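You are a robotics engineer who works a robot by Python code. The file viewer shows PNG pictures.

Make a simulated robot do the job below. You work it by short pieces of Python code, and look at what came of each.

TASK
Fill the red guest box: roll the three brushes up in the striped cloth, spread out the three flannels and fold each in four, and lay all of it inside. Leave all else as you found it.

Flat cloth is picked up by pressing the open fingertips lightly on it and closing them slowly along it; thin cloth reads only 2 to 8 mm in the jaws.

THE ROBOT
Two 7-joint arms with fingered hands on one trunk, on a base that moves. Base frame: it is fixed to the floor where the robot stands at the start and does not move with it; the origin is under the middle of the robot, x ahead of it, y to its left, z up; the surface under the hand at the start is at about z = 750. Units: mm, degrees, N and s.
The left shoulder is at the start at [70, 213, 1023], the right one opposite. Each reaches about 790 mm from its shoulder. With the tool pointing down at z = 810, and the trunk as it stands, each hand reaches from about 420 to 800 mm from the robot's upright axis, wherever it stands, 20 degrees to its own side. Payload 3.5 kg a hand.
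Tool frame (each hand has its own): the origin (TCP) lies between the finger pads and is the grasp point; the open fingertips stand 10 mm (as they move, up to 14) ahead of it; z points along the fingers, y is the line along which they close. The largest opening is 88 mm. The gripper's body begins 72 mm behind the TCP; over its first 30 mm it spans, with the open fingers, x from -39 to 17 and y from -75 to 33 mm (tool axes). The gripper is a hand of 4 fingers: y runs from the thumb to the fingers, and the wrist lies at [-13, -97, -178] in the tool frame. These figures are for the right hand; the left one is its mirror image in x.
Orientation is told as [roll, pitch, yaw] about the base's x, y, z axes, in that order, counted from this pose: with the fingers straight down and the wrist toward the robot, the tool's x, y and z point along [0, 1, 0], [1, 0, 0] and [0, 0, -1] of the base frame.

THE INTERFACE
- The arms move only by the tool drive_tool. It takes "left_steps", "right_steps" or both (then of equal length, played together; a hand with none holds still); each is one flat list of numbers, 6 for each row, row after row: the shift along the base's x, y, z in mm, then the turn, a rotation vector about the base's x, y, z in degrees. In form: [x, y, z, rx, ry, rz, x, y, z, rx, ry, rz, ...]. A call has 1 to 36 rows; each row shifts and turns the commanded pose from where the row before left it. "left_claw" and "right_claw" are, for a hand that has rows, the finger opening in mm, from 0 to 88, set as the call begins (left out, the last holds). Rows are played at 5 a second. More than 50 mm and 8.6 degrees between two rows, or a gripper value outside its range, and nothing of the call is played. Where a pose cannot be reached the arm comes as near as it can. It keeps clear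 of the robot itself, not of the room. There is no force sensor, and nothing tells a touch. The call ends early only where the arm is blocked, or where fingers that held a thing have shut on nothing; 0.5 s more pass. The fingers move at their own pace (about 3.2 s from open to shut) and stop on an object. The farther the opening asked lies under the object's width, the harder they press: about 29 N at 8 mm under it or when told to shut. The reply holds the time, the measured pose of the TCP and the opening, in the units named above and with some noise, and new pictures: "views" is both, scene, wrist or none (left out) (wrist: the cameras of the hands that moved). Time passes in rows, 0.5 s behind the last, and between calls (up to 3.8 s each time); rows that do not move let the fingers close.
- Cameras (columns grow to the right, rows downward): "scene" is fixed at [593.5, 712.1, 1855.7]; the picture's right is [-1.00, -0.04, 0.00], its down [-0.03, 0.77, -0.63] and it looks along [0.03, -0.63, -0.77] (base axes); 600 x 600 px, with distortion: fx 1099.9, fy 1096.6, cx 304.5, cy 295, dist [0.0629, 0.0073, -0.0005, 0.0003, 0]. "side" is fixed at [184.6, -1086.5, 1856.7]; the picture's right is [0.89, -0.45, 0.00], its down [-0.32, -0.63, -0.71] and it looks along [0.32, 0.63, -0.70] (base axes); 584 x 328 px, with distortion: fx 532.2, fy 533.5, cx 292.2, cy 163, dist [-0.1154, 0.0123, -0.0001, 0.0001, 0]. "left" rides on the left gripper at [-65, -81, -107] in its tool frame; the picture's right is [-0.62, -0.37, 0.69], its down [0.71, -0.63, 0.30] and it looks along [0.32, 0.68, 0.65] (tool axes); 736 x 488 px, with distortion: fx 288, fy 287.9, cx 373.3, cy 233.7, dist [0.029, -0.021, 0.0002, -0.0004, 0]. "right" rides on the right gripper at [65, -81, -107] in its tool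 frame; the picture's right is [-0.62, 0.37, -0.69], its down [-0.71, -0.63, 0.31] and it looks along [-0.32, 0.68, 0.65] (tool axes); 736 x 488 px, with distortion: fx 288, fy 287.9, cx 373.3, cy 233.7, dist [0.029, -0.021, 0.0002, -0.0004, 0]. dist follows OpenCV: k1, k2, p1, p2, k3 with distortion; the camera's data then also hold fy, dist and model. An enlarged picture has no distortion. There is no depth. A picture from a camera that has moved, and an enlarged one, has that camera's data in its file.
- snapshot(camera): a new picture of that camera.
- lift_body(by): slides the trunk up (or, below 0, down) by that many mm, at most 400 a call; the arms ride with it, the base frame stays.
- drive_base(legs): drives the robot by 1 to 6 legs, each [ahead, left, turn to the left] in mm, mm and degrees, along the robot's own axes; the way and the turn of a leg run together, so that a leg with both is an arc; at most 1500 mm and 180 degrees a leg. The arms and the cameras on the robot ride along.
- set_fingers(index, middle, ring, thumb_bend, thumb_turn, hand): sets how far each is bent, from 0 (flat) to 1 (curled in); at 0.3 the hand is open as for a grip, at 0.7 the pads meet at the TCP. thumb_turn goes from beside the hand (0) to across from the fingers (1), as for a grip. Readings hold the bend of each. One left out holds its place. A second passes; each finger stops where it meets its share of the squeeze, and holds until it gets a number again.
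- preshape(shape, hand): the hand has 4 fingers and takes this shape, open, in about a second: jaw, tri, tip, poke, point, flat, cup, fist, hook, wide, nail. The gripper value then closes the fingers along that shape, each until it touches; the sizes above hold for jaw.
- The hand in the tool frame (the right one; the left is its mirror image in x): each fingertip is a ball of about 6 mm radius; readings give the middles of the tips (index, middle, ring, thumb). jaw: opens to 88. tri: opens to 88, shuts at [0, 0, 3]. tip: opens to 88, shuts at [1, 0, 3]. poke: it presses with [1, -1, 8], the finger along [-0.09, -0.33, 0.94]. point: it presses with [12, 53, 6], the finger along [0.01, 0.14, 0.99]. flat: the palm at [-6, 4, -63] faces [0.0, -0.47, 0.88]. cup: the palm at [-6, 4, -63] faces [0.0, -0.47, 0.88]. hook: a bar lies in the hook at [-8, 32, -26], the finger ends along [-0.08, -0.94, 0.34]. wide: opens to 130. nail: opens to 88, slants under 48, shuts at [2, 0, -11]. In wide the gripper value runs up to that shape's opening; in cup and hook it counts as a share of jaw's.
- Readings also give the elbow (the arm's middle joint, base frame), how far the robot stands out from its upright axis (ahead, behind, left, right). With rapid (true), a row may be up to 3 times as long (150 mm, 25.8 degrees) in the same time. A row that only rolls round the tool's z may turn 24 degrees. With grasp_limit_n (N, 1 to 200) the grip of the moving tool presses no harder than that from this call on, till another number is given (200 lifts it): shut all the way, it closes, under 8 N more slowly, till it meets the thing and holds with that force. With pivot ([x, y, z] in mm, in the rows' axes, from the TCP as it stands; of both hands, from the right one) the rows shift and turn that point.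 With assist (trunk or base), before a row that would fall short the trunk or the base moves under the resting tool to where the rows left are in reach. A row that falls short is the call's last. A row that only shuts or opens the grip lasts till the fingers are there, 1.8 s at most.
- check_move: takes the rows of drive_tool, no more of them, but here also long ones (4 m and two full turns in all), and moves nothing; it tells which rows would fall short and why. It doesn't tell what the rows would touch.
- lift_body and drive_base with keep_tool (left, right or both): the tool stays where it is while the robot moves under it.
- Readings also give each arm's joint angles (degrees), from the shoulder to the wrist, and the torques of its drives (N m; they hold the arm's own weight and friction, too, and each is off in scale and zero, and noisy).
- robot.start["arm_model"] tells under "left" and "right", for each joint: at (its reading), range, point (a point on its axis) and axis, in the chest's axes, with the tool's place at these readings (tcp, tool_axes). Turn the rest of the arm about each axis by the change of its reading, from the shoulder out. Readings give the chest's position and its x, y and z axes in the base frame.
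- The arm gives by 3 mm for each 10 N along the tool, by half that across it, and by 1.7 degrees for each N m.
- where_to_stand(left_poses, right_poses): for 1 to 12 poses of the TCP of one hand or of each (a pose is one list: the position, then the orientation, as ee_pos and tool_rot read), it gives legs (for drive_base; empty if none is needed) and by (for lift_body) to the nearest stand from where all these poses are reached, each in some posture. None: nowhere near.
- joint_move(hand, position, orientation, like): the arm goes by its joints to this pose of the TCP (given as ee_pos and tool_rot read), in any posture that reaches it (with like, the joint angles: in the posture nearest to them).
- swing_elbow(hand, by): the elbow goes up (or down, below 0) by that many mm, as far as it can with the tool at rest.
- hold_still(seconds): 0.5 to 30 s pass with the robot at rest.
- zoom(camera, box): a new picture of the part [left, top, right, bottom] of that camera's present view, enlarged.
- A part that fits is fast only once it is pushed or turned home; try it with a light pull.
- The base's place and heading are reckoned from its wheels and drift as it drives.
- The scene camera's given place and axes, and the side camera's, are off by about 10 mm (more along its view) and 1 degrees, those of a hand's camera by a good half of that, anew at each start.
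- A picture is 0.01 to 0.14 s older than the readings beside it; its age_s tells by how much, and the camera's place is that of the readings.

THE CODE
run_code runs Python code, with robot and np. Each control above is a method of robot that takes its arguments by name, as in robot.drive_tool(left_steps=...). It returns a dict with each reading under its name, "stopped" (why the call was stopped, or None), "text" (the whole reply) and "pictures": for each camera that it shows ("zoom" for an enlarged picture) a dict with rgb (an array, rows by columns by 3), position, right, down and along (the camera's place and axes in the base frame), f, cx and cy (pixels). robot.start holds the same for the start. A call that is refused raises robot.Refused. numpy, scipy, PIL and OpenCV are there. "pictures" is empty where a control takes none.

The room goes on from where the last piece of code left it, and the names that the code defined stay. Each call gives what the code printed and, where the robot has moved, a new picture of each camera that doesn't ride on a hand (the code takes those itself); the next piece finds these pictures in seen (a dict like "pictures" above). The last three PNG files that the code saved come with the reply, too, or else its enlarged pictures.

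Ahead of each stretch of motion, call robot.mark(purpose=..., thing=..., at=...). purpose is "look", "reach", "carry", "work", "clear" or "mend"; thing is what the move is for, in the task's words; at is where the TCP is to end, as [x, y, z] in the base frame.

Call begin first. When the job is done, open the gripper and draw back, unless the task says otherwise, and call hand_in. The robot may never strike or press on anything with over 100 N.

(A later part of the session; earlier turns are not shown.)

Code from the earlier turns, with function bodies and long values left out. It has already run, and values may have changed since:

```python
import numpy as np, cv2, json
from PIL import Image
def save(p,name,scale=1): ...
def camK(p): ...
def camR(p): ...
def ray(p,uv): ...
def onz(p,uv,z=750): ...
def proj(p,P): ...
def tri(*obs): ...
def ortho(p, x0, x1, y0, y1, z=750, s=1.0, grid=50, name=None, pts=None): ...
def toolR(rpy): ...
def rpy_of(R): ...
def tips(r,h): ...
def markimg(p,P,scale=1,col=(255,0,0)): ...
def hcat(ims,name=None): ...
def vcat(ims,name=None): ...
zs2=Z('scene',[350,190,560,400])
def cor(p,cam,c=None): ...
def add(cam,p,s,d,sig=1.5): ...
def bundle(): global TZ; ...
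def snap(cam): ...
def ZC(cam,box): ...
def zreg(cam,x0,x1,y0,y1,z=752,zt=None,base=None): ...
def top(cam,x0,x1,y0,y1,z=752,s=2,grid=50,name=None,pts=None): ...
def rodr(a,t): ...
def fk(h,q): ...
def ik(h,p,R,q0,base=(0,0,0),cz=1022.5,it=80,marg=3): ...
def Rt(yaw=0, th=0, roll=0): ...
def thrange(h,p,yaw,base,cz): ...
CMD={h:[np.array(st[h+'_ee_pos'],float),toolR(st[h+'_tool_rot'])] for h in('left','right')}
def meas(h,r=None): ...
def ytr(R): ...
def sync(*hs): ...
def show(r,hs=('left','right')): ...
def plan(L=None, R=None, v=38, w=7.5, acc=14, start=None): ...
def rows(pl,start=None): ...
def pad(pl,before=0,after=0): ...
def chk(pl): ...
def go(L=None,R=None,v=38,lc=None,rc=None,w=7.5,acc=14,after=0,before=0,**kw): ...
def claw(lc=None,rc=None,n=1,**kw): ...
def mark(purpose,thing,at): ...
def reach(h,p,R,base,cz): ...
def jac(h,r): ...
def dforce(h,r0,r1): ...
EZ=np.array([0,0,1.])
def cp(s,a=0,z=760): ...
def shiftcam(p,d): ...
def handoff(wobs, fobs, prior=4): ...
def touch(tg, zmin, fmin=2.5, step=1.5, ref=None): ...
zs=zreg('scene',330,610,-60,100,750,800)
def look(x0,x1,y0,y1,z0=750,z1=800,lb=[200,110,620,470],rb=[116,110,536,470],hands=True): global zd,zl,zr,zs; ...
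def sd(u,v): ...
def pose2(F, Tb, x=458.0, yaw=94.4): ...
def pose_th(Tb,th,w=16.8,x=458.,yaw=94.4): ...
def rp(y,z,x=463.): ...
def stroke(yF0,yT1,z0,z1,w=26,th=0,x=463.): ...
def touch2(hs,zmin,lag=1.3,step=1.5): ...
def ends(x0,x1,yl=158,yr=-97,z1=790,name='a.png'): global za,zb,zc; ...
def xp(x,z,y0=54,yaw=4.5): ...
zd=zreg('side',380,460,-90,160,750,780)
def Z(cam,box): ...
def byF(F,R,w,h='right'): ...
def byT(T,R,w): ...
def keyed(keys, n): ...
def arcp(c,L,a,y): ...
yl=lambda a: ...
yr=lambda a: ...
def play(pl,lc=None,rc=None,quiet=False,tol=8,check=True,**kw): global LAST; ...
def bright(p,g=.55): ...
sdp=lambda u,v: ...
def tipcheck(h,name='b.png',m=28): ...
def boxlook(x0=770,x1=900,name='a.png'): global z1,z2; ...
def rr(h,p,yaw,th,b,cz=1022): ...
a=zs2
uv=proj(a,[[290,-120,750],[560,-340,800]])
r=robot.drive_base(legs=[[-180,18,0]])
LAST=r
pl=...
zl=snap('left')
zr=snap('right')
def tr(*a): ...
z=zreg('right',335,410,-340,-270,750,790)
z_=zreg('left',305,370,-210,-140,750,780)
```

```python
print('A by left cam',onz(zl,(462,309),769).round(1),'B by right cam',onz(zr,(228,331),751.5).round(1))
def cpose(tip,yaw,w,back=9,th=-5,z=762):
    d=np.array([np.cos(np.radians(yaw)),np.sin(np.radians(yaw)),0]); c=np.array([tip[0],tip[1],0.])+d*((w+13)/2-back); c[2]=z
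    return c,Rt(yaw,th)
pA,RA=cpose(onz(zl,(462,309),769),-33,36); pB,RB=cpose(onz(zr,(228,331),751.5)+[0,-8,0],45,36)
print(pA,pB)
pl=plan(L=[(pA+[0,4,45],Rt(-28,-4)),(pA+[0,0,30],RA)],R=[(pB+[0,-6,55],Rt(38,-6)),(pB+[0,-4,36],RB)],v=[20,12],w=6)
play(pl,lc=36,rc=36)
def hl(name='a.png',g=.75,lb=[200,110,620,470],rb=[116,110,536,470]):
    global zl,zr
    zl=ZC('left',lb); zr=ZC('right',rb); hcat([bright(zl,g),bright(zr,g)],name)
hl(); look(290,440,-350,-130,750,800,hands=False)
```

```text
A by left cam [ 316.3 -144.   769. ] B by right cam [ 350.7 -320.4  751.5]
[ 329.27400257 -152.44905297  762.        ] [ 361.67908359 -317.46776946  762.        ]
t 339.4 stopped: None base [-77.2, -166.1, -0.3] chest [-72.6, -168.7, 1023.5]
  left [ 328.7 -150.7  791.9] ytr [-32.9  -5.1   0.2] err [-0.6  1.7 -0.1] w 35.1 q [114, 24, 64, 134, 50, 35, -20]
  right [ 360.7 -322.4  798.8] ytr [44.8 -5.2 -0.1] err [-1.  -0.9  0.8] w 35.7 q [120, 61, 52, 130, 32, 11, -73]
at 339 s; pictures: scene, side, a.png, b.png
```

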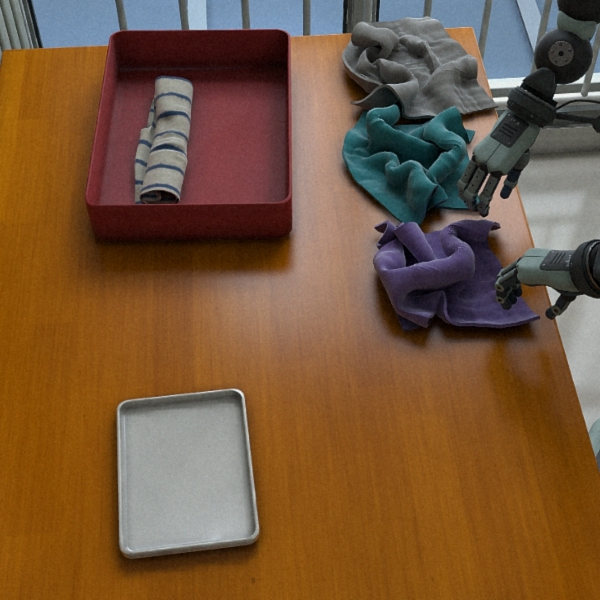

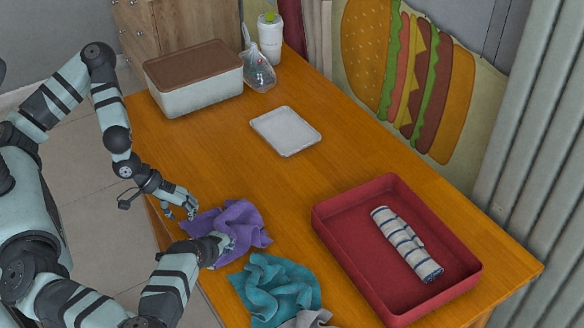

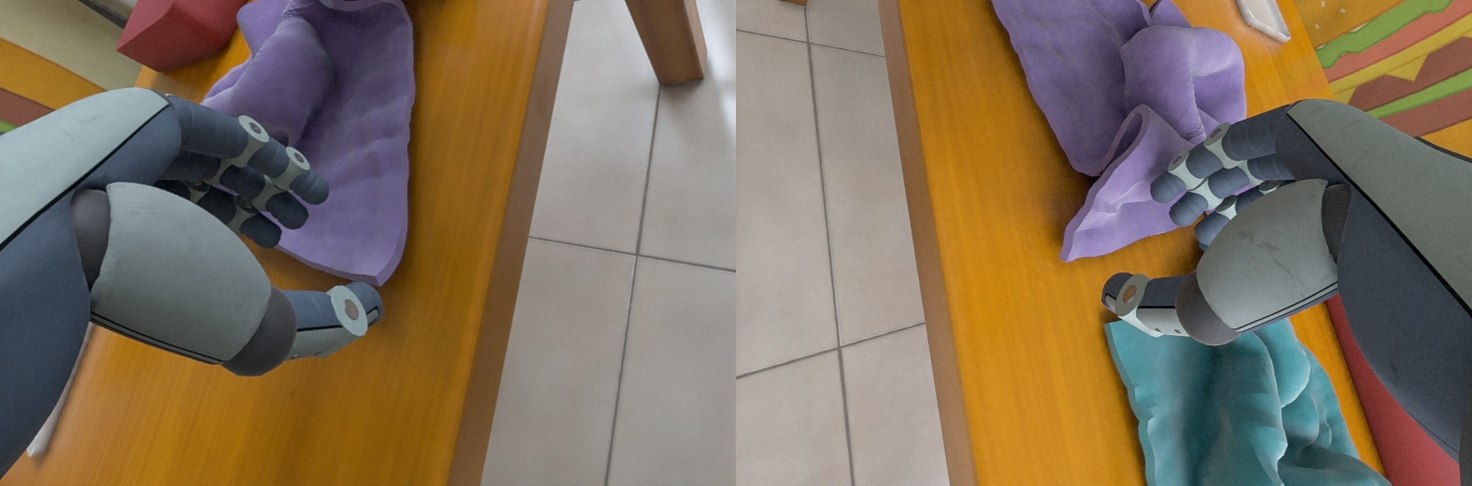

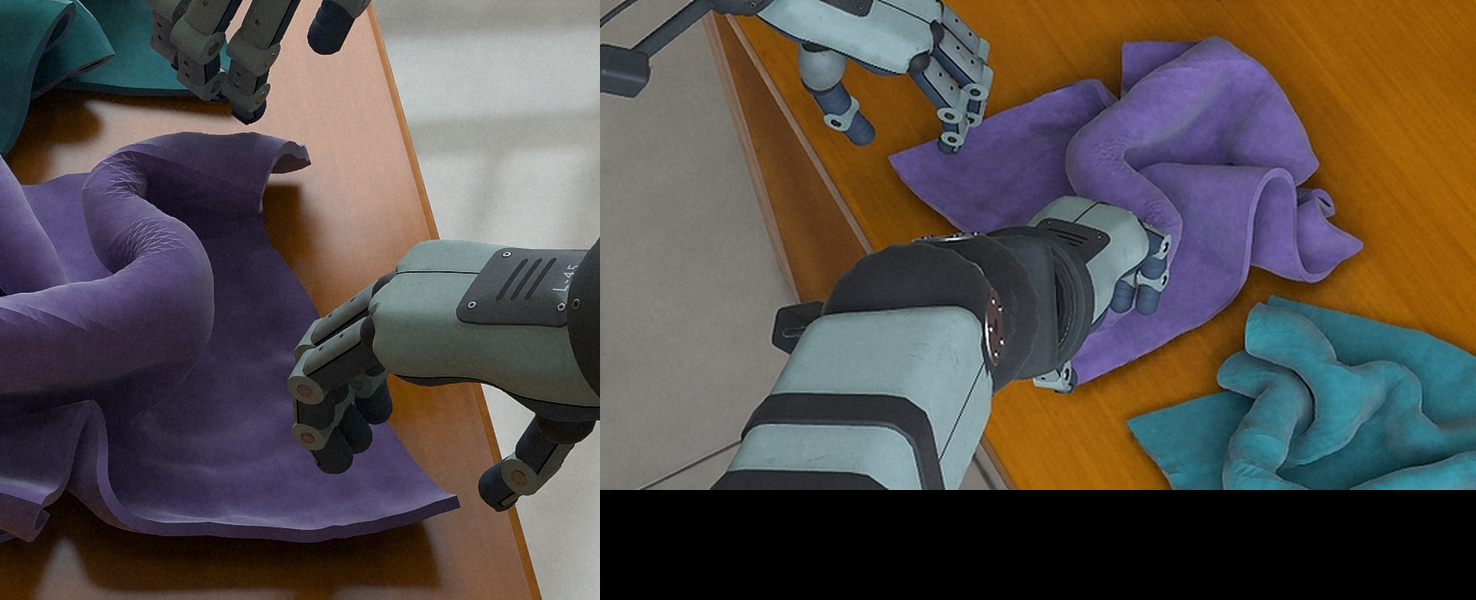

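```python
go(L=[(pA+[0,0,2],RA)],R=[(pB+[0,1,2],RB)],v=8)
touch2(['left','right'],755,lag=1.0)
hl(); look(290,440,-350,-130,750,800,hands=False)
```

```text
t 340.7 stopped: None base [-77.2, -166.1, -0.3] chest [-72.2, -168.5, 1022.4]
  left [ 328.1 -151.   764.2] ytr [-32.8  -5.    0.2] err [-1.2  1.4  0.2] w 35.1 q [109, 23, 62, 132, 48, 40, -24]
  right [ 360.4 -316.9  764.7] ytr [44.8 -5.2 -0.1] err [-1.3 -0.4  0.7] w 35.7 q [114, 59, 50, 129, 27, 15, -76]
{'left': (764.0, 0.2), 'right': (764.0, 0.7)}
{'left': (762.5, 0.1), 'right': (762.5, 0.5)}
{'left': (761.0, 0.2), 'right': (761.0, 0.4)}
{'left': (759.5, 1.3), 'right': (759.5, 1.2)}
at 343 s; pictures: scene, side, a.png, b.png
```

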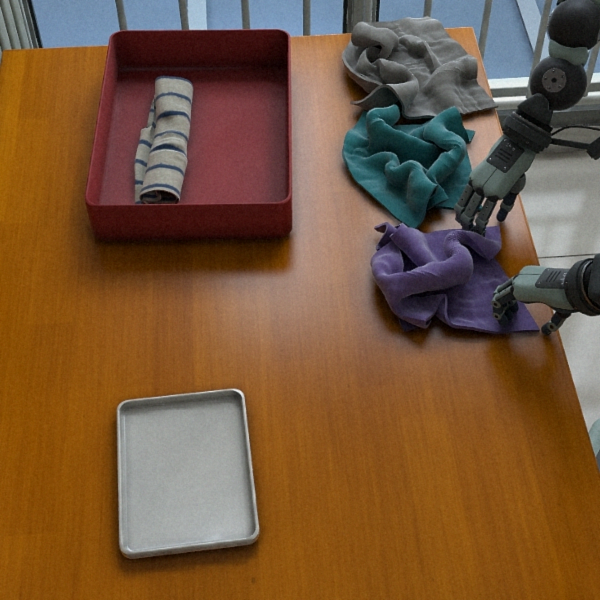

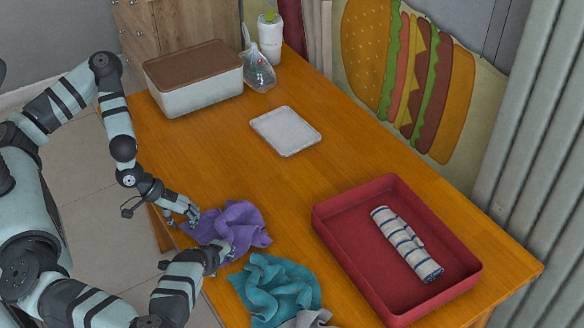

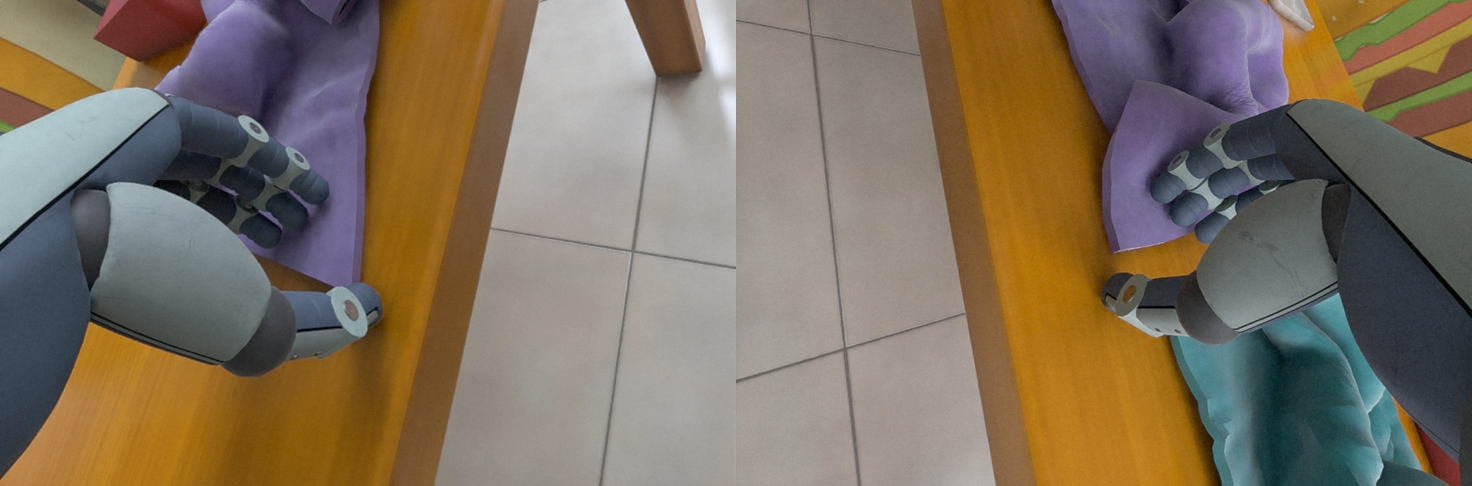

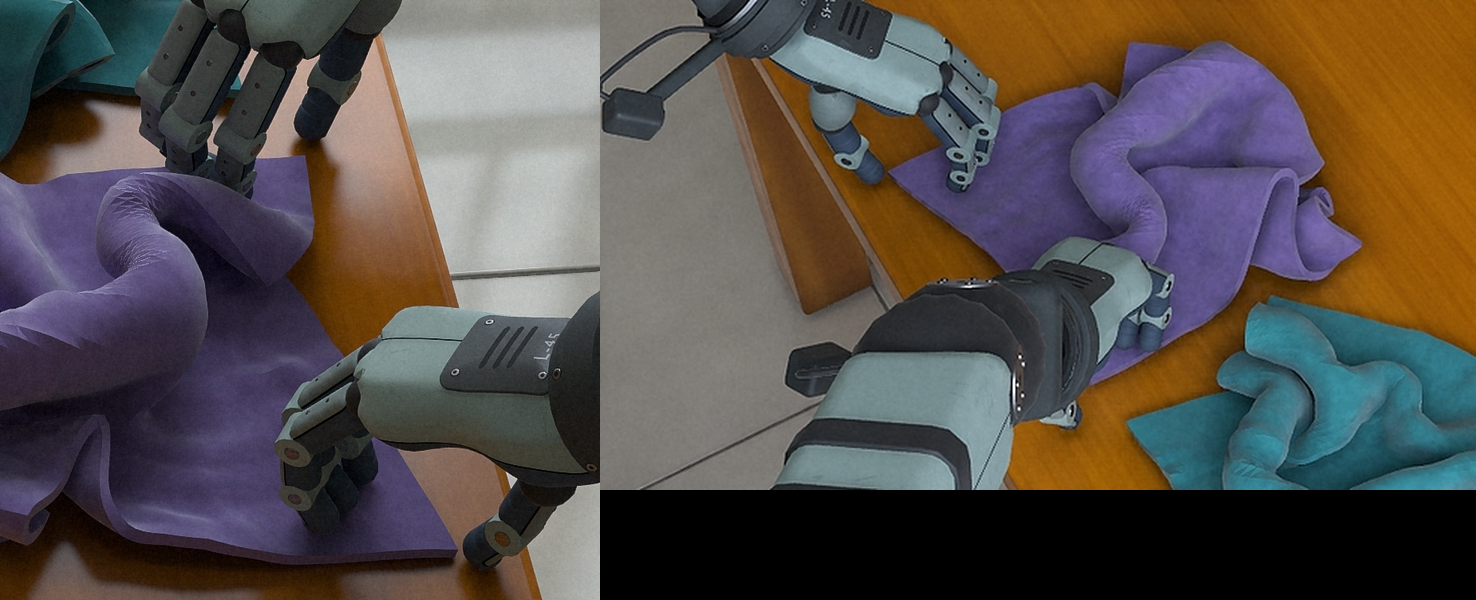

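```python
claw(lc=0,rc=0,n=7,grasp_limit_n=20)
print(LAST['left_fingertips'],LAST['right_fingertips'])
hl(); look(290,440,-350,-130,750,800,hands=False)
```

```text
t 346.5 stopped: None base [-77.2, -166.1, -0.3] chest [-72.8, -168.5, 1022.6]
  left [ 328.6 -151.8  761.5] ytr [-32.8  -5.2   0.2] err [-0.7  0.6  2. ] w 0.0 q [109, 23, 62, 132, 47, 40, -25]
  right [ 360.4 -317.4  760.6] ytr [44.8 -5.2 -0.1] err [-1.3 -0.9  1.1] w 0.0 q [113, 59, 50, 128, 26, 16, -77]
[[-5.2, -0.4, 3.8], [10.1, -2.5, 2.9], [22.7, -1.3, 0.0], [1.4, 4.2, 0.1]] [[4.8, -0.8, 1.6], [-8.9, -3.0, 2.6], [-23.7, -0.3, 0.0], [-1.6, -0.4, 2.3]]
at 349 s; pictures: scene, side, a.png, b.png
```

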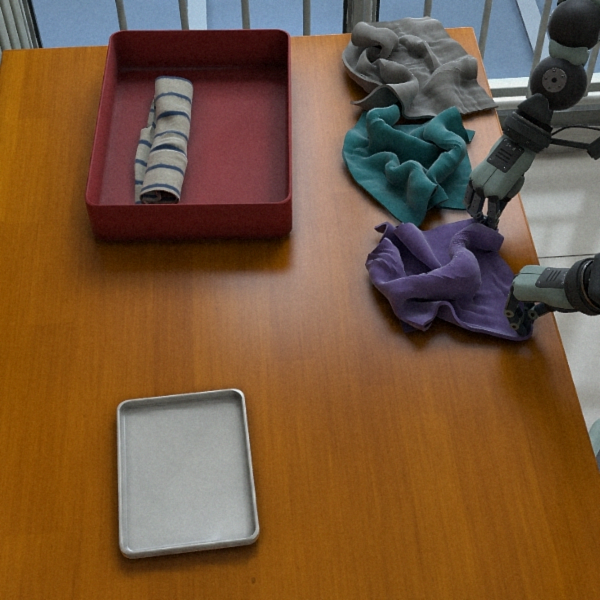

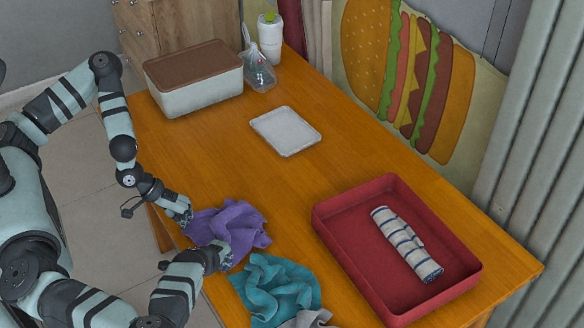

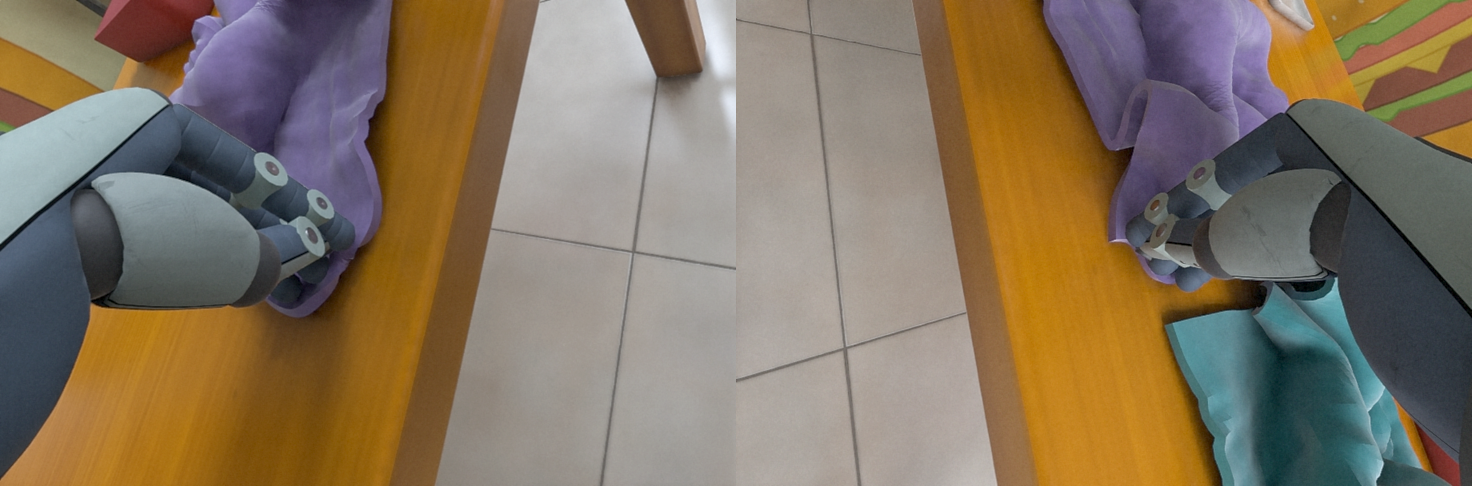

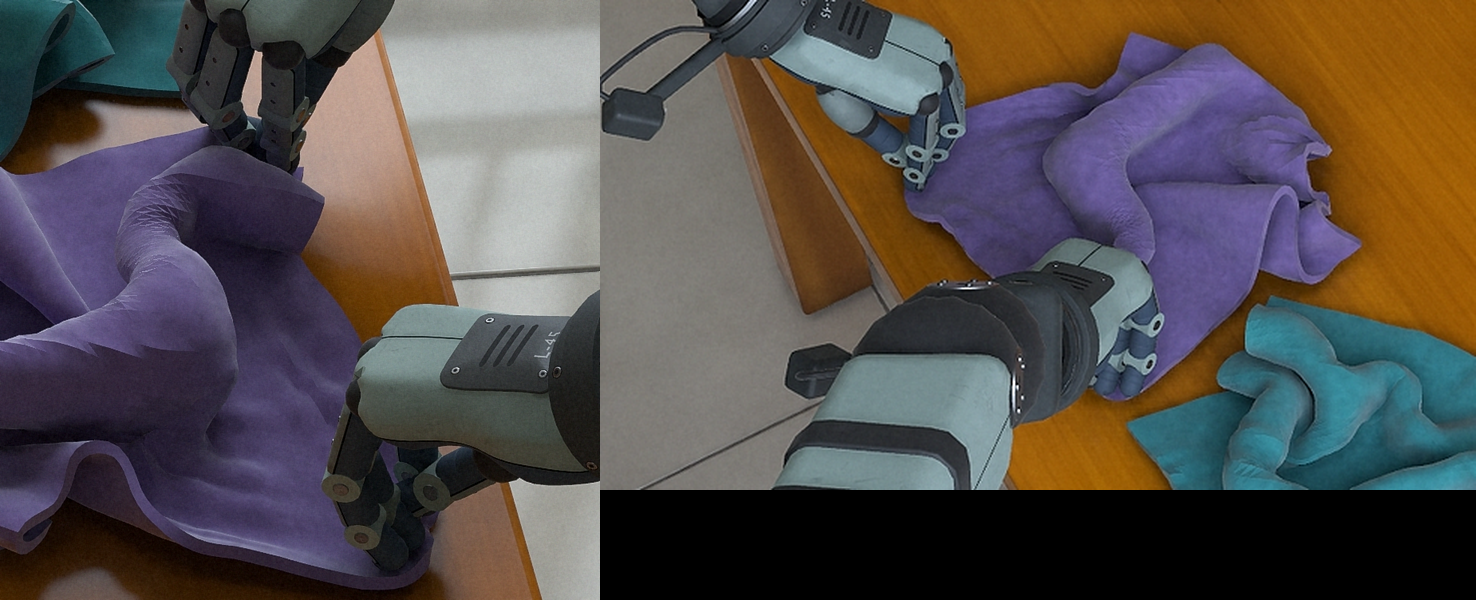

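```python
hl(lb=[330,180,480,330],rb=[256,180,406,330],g=.6)
z1=zreg('scene',305,365,-180,-125,750,775); z2=zreg('side',305,365,-185,-130,750,775)
hcat([bright(z1,.6),bright(z2,.7).resize((876,490))],'b.png')
print(LAST['left_bend'],LAST['right_bend'])
```

```text
[0.71, 0.72, 0.72, 0.7, 1.0] [0.71, 0.72, 0.72, 0.7, 1.0]
at 352 s; pictures: a.png, b.png
```

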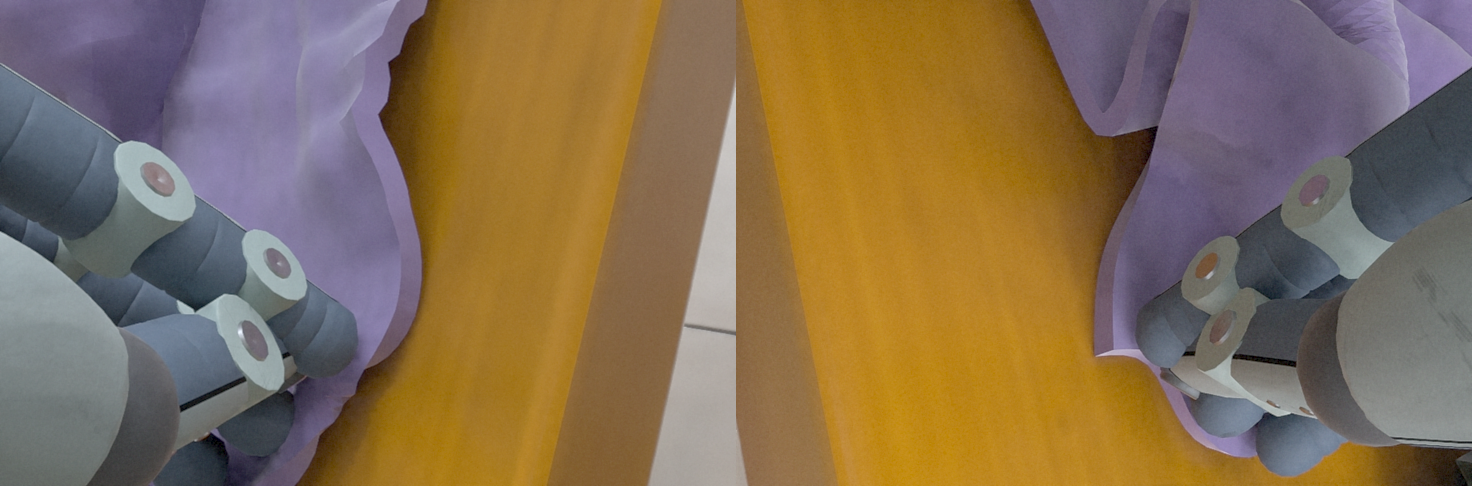

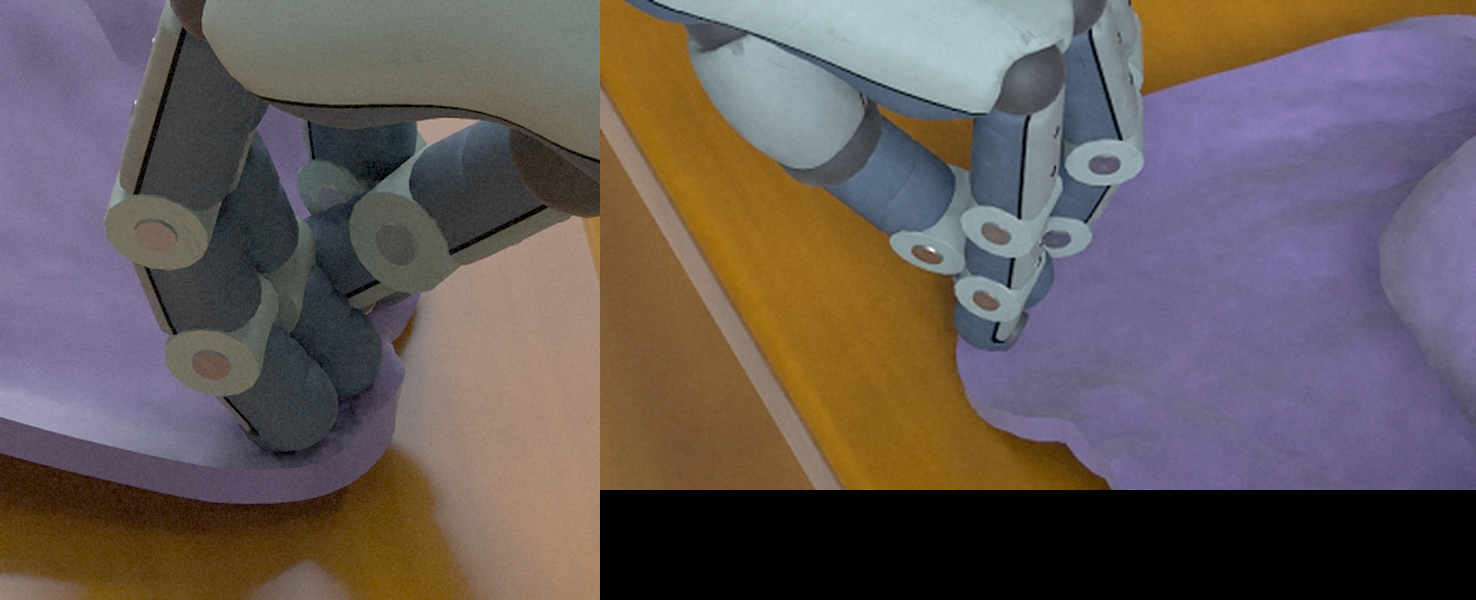

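```python
go(L=[(CMD['left'][0]+EZ*18,RA)],R=[(CMD['right'][0]+EZ*18,RB)],v=5)
print(LAST['left_fingertips'],LAST['right_fingertips'])
hl(); look(290,440,-350,-130,750,800,hands=False)
```

```text
t 355.9 stopped: None base [-77.2, -166.1, -0.3] chest [-72.3, -168.4, 1022.5]
  left [ 328.4 -150.9  777.7] ytr [-32.8  -5.1   0.1] err [-0.9  1.5  0.2] w 0.0 q [112, 23, 63, 133, 49, 37, -22]
  right [ 361.  -316.9  778.5] ytr [44.8 -5.2 -0.1] err [-0.7 -0.4  1. ] w 0.0 q [116, 59, 50, 129, 29, 14, -74]
[[-6.2, 3.2, 4.2], [10.3, 0.1, 2.8], [22.7, 1.8, -0.7], [0.6, 3.7, -0.4]] [[5.9, 3.3, 4.1], [-8.8, 0.1, 3.4], [-23.8, 2.8, -0.5], [0.1, -1.7, 3.3]]
at 356 s; pictures: scene, side, a.png, b.png
```

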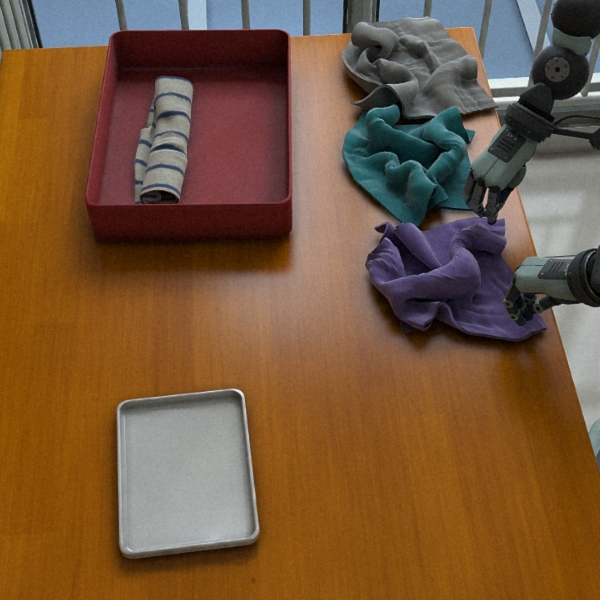

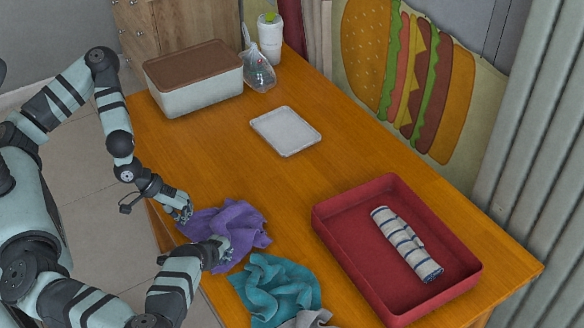

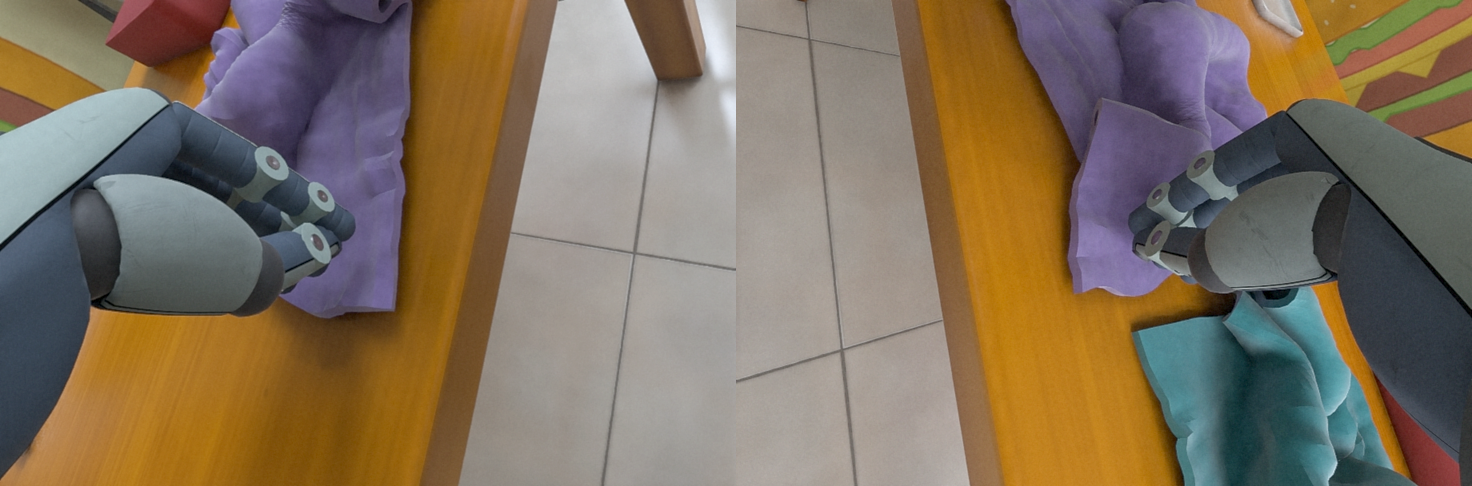

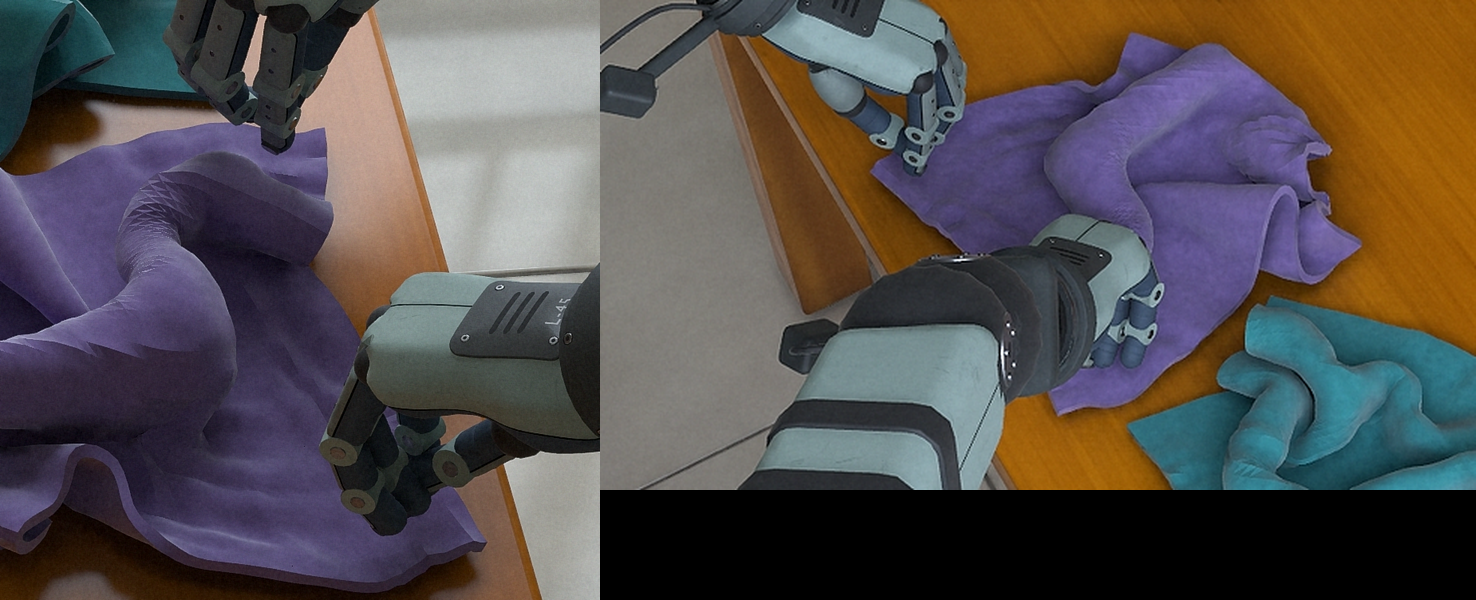

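```python
print('A',tr((zs,(484,542)),(zd,sd(872,172))), onz(zl,(394,310),755).round(1))
print('A-D edge',[onz(zs,uv,754).round(1) for uv in((400,585),(330,578),(250,560))], 'by hand', onz(zl,(325,318),754).round(1),onz(zl,(285,298),754).round(1))
print('B',tr((zs,(325,128)),(zd,sd(1057,414))), onz(zr,(340,293),753).round(1))
print('B-C edge',[onz(zs,uv,754).round(1) for uv in((220,122),(150,138),(90,158))], [onz(zd,sd(*uv),754).round(1) for uv in((1120,405),(1180,360),(1230,310))])
top('scene',280,540,-350,-110,z=754,s=4,grid=20,name='c.png')
```

```text
A (array([ 304.2, -146.6,  755.3]), [0.2, 0.2]) [ 306.6 -137.   755. ]
A-D edge [array([ 333.7, -129. ,  754. ]), array([ 356.5, -131.4,  754. ]), array([ 382.4, -138.4,  754. ])] by hand [ 337.4 -120.8  754. ] [ 365.9 -117.7  754. ]
B (array([ 338.5, -336.2,  754.3]), [0.3, 0.3]) [ 340.  -329.6  753. ]
B-C edge [array([ 376.5, -338.8,  754. ]), array([ 402.5, -330.3,  754. ]), array([ 424.8, -320. ,  754. ])] [array([ 368.1, -345.3,  754. ]), array([ 405.1, -334.2,  754. ]), array([ 439.9, -317.6,  754. ])]
at 356 s; pictures: c.png
```

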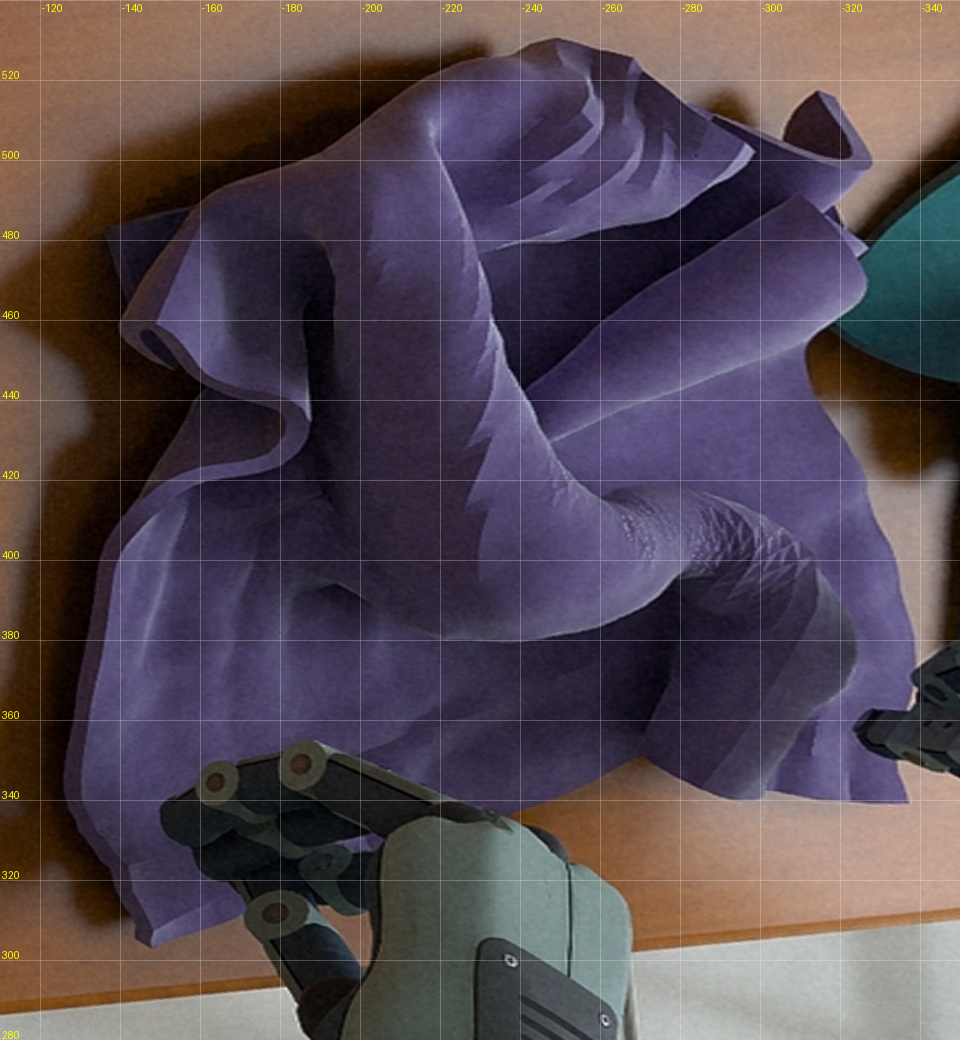

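```python
OFFL=np.array([2,8,0.]); OFFR=np.array([1.5,5,0.])
pA=np.array([353,-152,763.])+OFFL; RA=Rt(-5,0); pB=np.array([383,-323,763.])+OFFR; RB=Rt(9,0)
mark('mend','purple flannel',pA)
cl=CMD['left']; cr=CMD['right']
kl=[(0,*cl),(4,(cl[0]+pA)/2+[0,0,14],Rt(-18,-2)),(9,pA+[0,0,16],RA),(12,pA,RA)]
kr=[(0,*cr),(4,(cr[0]+pB)/2+[0,-3,14],Rt(26,-2)),(9,pB+[0,-2,16],RB),(12,pB,RB)]
play({'left':keyed(kl,12),'right':keyed(kr,12)},lc=54,rc=54)
touch2(['left','right'],757,lag=1.0)
hl(); look(290,440,-350,-130,750,800,hands=False)
```

```text
t 359.0 stopped: None base [-77.2, -166.1, -0.3] chest [-72.0, -168.7, 1022.2]
  left [ 354.4 -142.7  763.5] ytr [-5.2  0.1 -0.2] err [-0.6  1.3  0.5] w 55.1 q [114, 8, 62, 123, 68, 28, 18]
  right [ 383.8 -319.   763.7] ytr [ 9.  -0.1  0.3] err [-0.7 -1.   0.7] w 53.6 q [117, 39, 52, 128, 50, 31, -19]
{'left': (763.0, 0.5), 'right': (763.0, 0.7)}
{'left': (761.5, 1.0), 'right': (761.5, 1.3)}
at 360 s; pictures: scene, side, a.png, b.png
```

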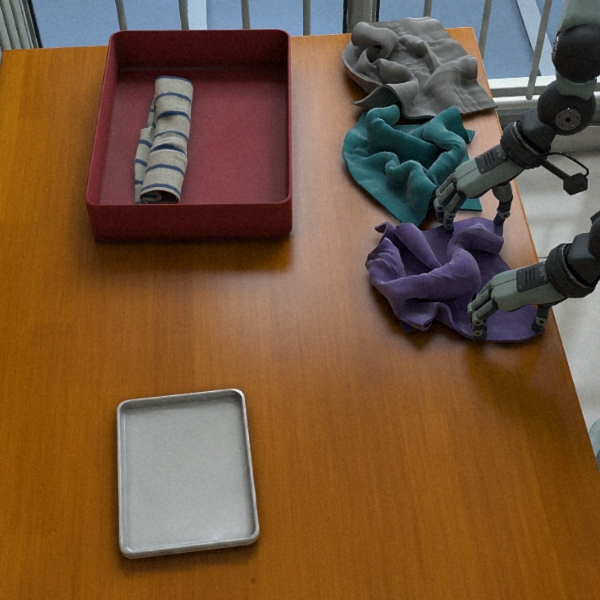

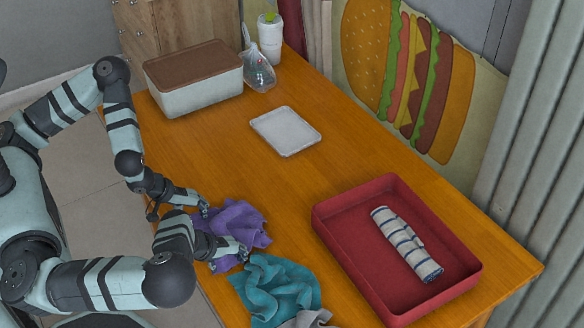

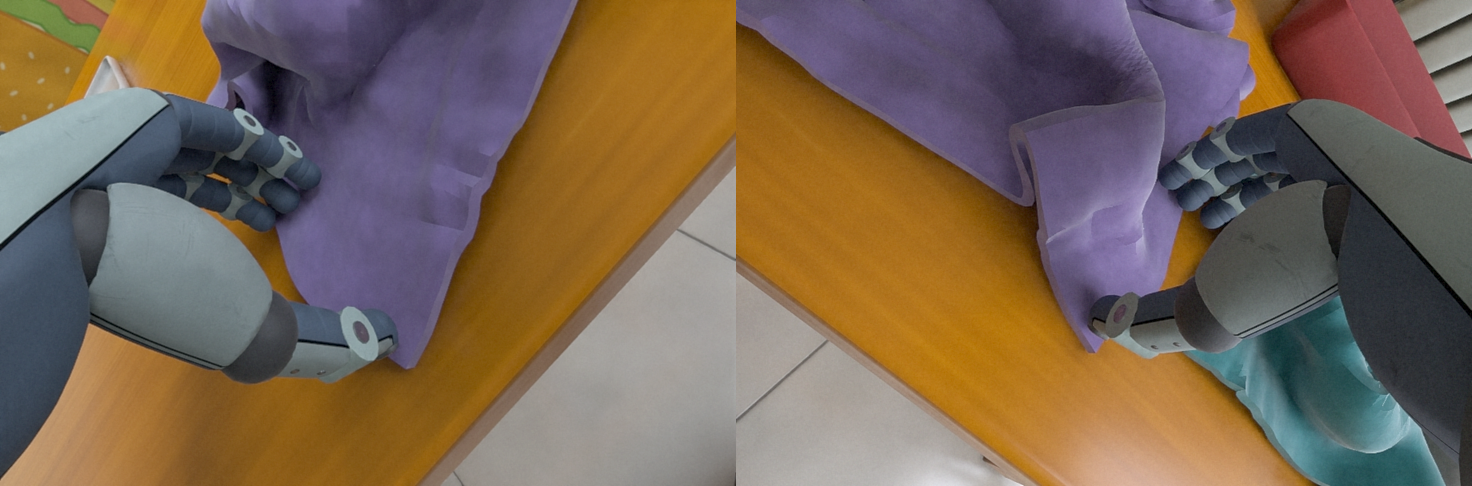

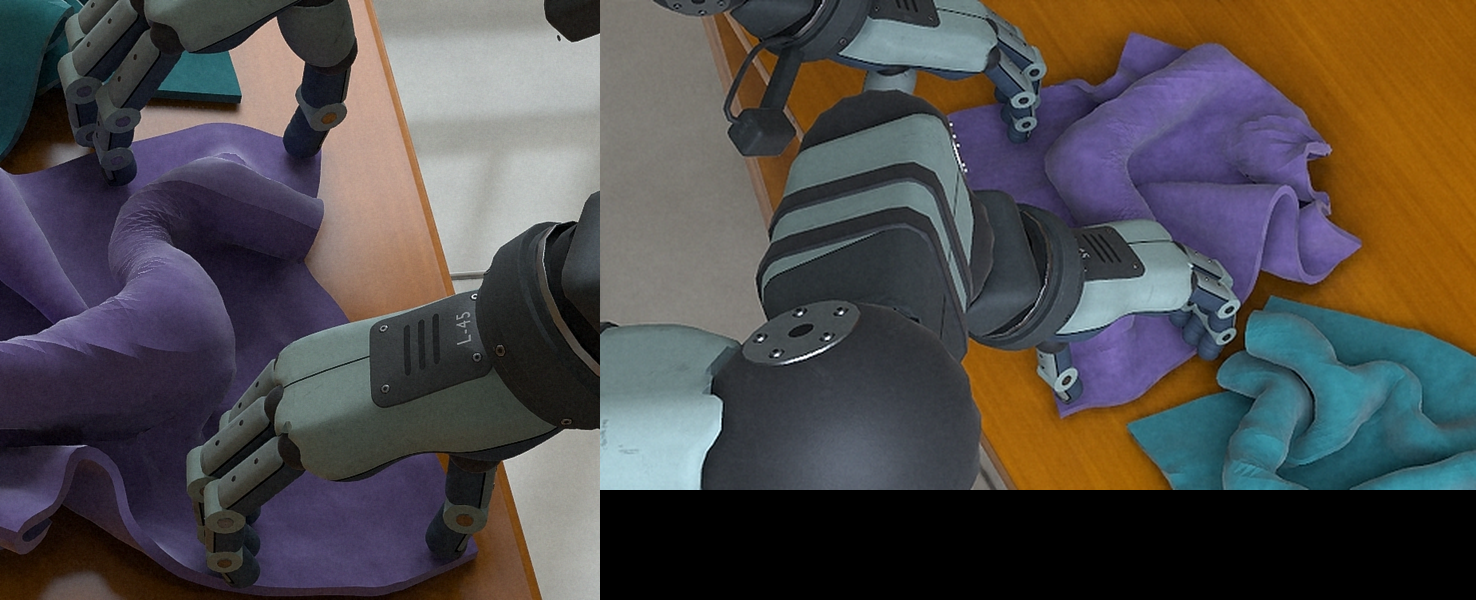

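```python
print(CMD)
hl()
```

```text
{'left': [array([ 355. , -144. ,  761.5]), array([[ 0.08715574,  0.9961947 ,  0.        ],
       [ 0.9961947 , -0.08715574,  0.        ],
       [ 0.        ,  0.        , -1.        ]])], 'right': [array([ 384.5, -318. ,  761.5]), array([[-0.15643447,  0.98768834,  0.        ],
       [ 0.98768834,  0.15643447,  0.        ],
       [ 0.        ,  0.        , -1.        ]])]}
at 360 s; pictures: a.png
```

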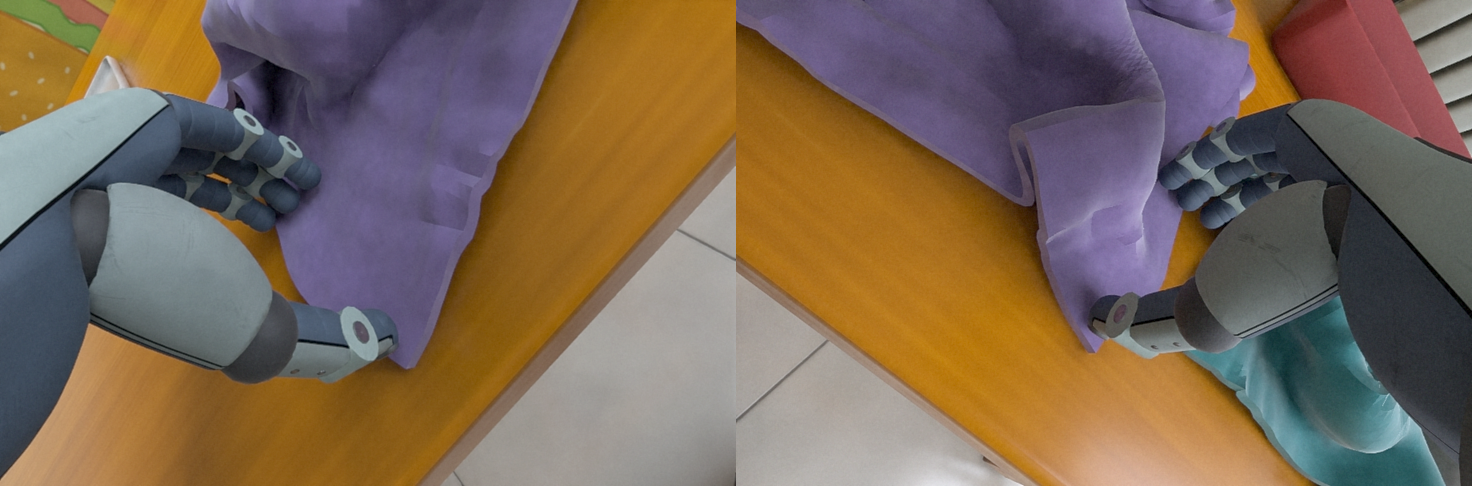

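```python
r=claw(lc=0,rc=0,n=13,grasp_limit_n=7)
for h in ('left','right'): print(h,r[h+'_fingertips'])
hl()
```

```text
t 364.8 stopped: None base [-77.2, -166.1, -0.3] chest [-72.9, -168.6, 1022.3]
  left [ 353.7 -142.7  763.5] ytr [-5.3  0.1 -0.2] err [-1.3  1.3  2. ] w 0.0 q [114, 8, 62, 123, 68, 28, 18]
  right [ 383.6 -318.7  762.7] ytr [ 9.  -0.1  0.2] err [-0.9 -0.7  1.2] w 0.0 q [117, 39, 52, 128, 50, 32, -19]
left [[-4.3, -2.3, 1.8], [8.8, 4.5, 3.8], [22.9, -0.4, 0.0], [-1.6, -9.2, 2.9]]
right [[4.1, 3.0, 4.1], [-9.8, 3.0, 4.1], [-23.4, -0.4, 0.6], [0.3, -12.4, 3.5]]
at 365 s; pictures: scene, side, a.png
```

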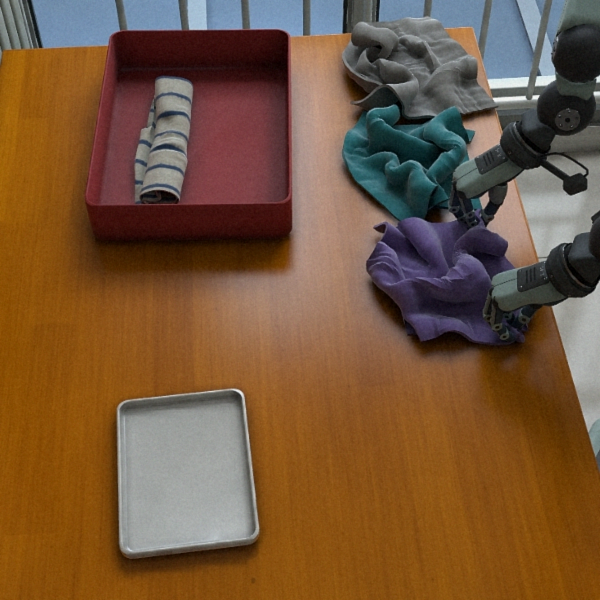

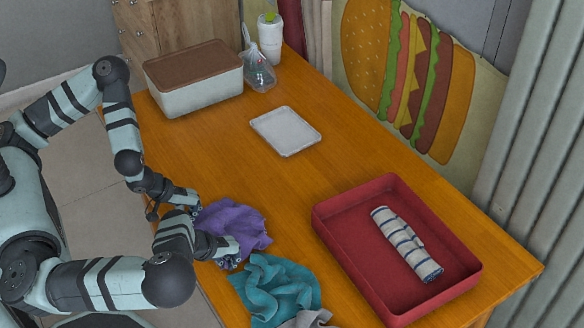

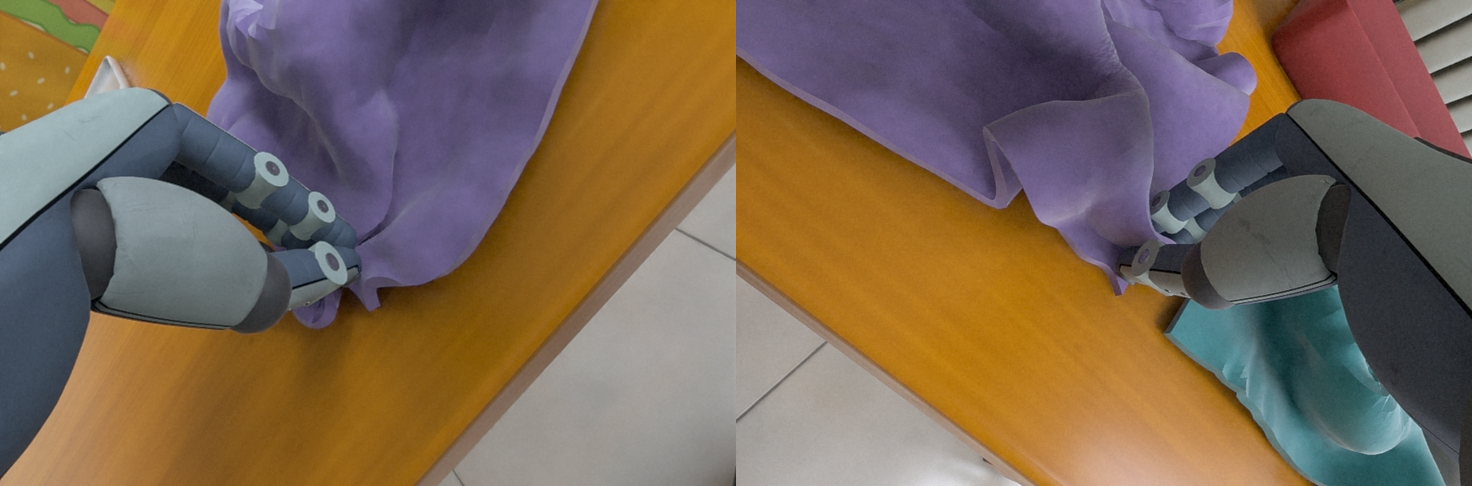

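```python
hl(lb=[320,200,480,330],rb=[256+50,200,416+50,330],g=.6)
print(LAST['text'])
```

```text
time: 364.8
left_ee_pos: [353.7, -142.7, 763.5]
left_tool_rot: [-0.2, 0.1, -5.3]
left_width: 0.0
left_shape: jaw
left_bend: [0.72, 0.7, 0.72, 0.68, 1.0]
left_fingertips: [[-4.3, -2.3, 1.8], [8.8, 4.5, 3.8], [22.9, -0.4, 0.0], [-1.6, -9.2, 2.9]]
left_joint angles: [113.7, 7.8, 61.8, 123.1, 67.8, 28.4, 18.4]
left_joint torques: [12.1, 1.3, 4.18, -0.83, 0.12, 0.29, 0.12]
left_elbow: [271.1, 59.9, 1129.0]
right_ee_pos: [383.6, -318.7, 762.7]
right_tool_rot: [0.2, -0.1, 9.0]
right_width: 0.0
right_shape: jaw
right_bend: [0.69, 0.71, 0.72, 0.7, 1.0]
right_fingertips: [[4.1, 3.0, 4.1], [-9.8, 3.0, 4.1], [-23.4, -0.4, 0.6], [0.3, -12.4, 3.5]]
right_joint angles: [116.6, 39.1, 51.7, 127.8, 49.9, 31.5, -19.1]
right_joint torques: [11.83, -1.5, 4.99, -0.97, -0.36, 0.27, -0.06]
right_elbow: [220.1, -548.9, 1115.0]
left joints allow a turn about the tool's z of: [190.0, -70.0]
right joints allow a turn about the tool's z of: [60.0, -190.0]
trunk travel left (down, up): [-586.0, 254.0]
robot x, y, heading: [-77.2, -166.1, -0.3]
stands out: [500.0, 260.0, 300.0, 460.0]
chest position: [-72.9, -168.6, 1022.3]
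chest axes: [[1.0, 0.0, -0.0023], [0.0001, 1.0, 0.0007], [0.0023, -0.0007, 1.0]]
at 365 s; pictures: a.png
```

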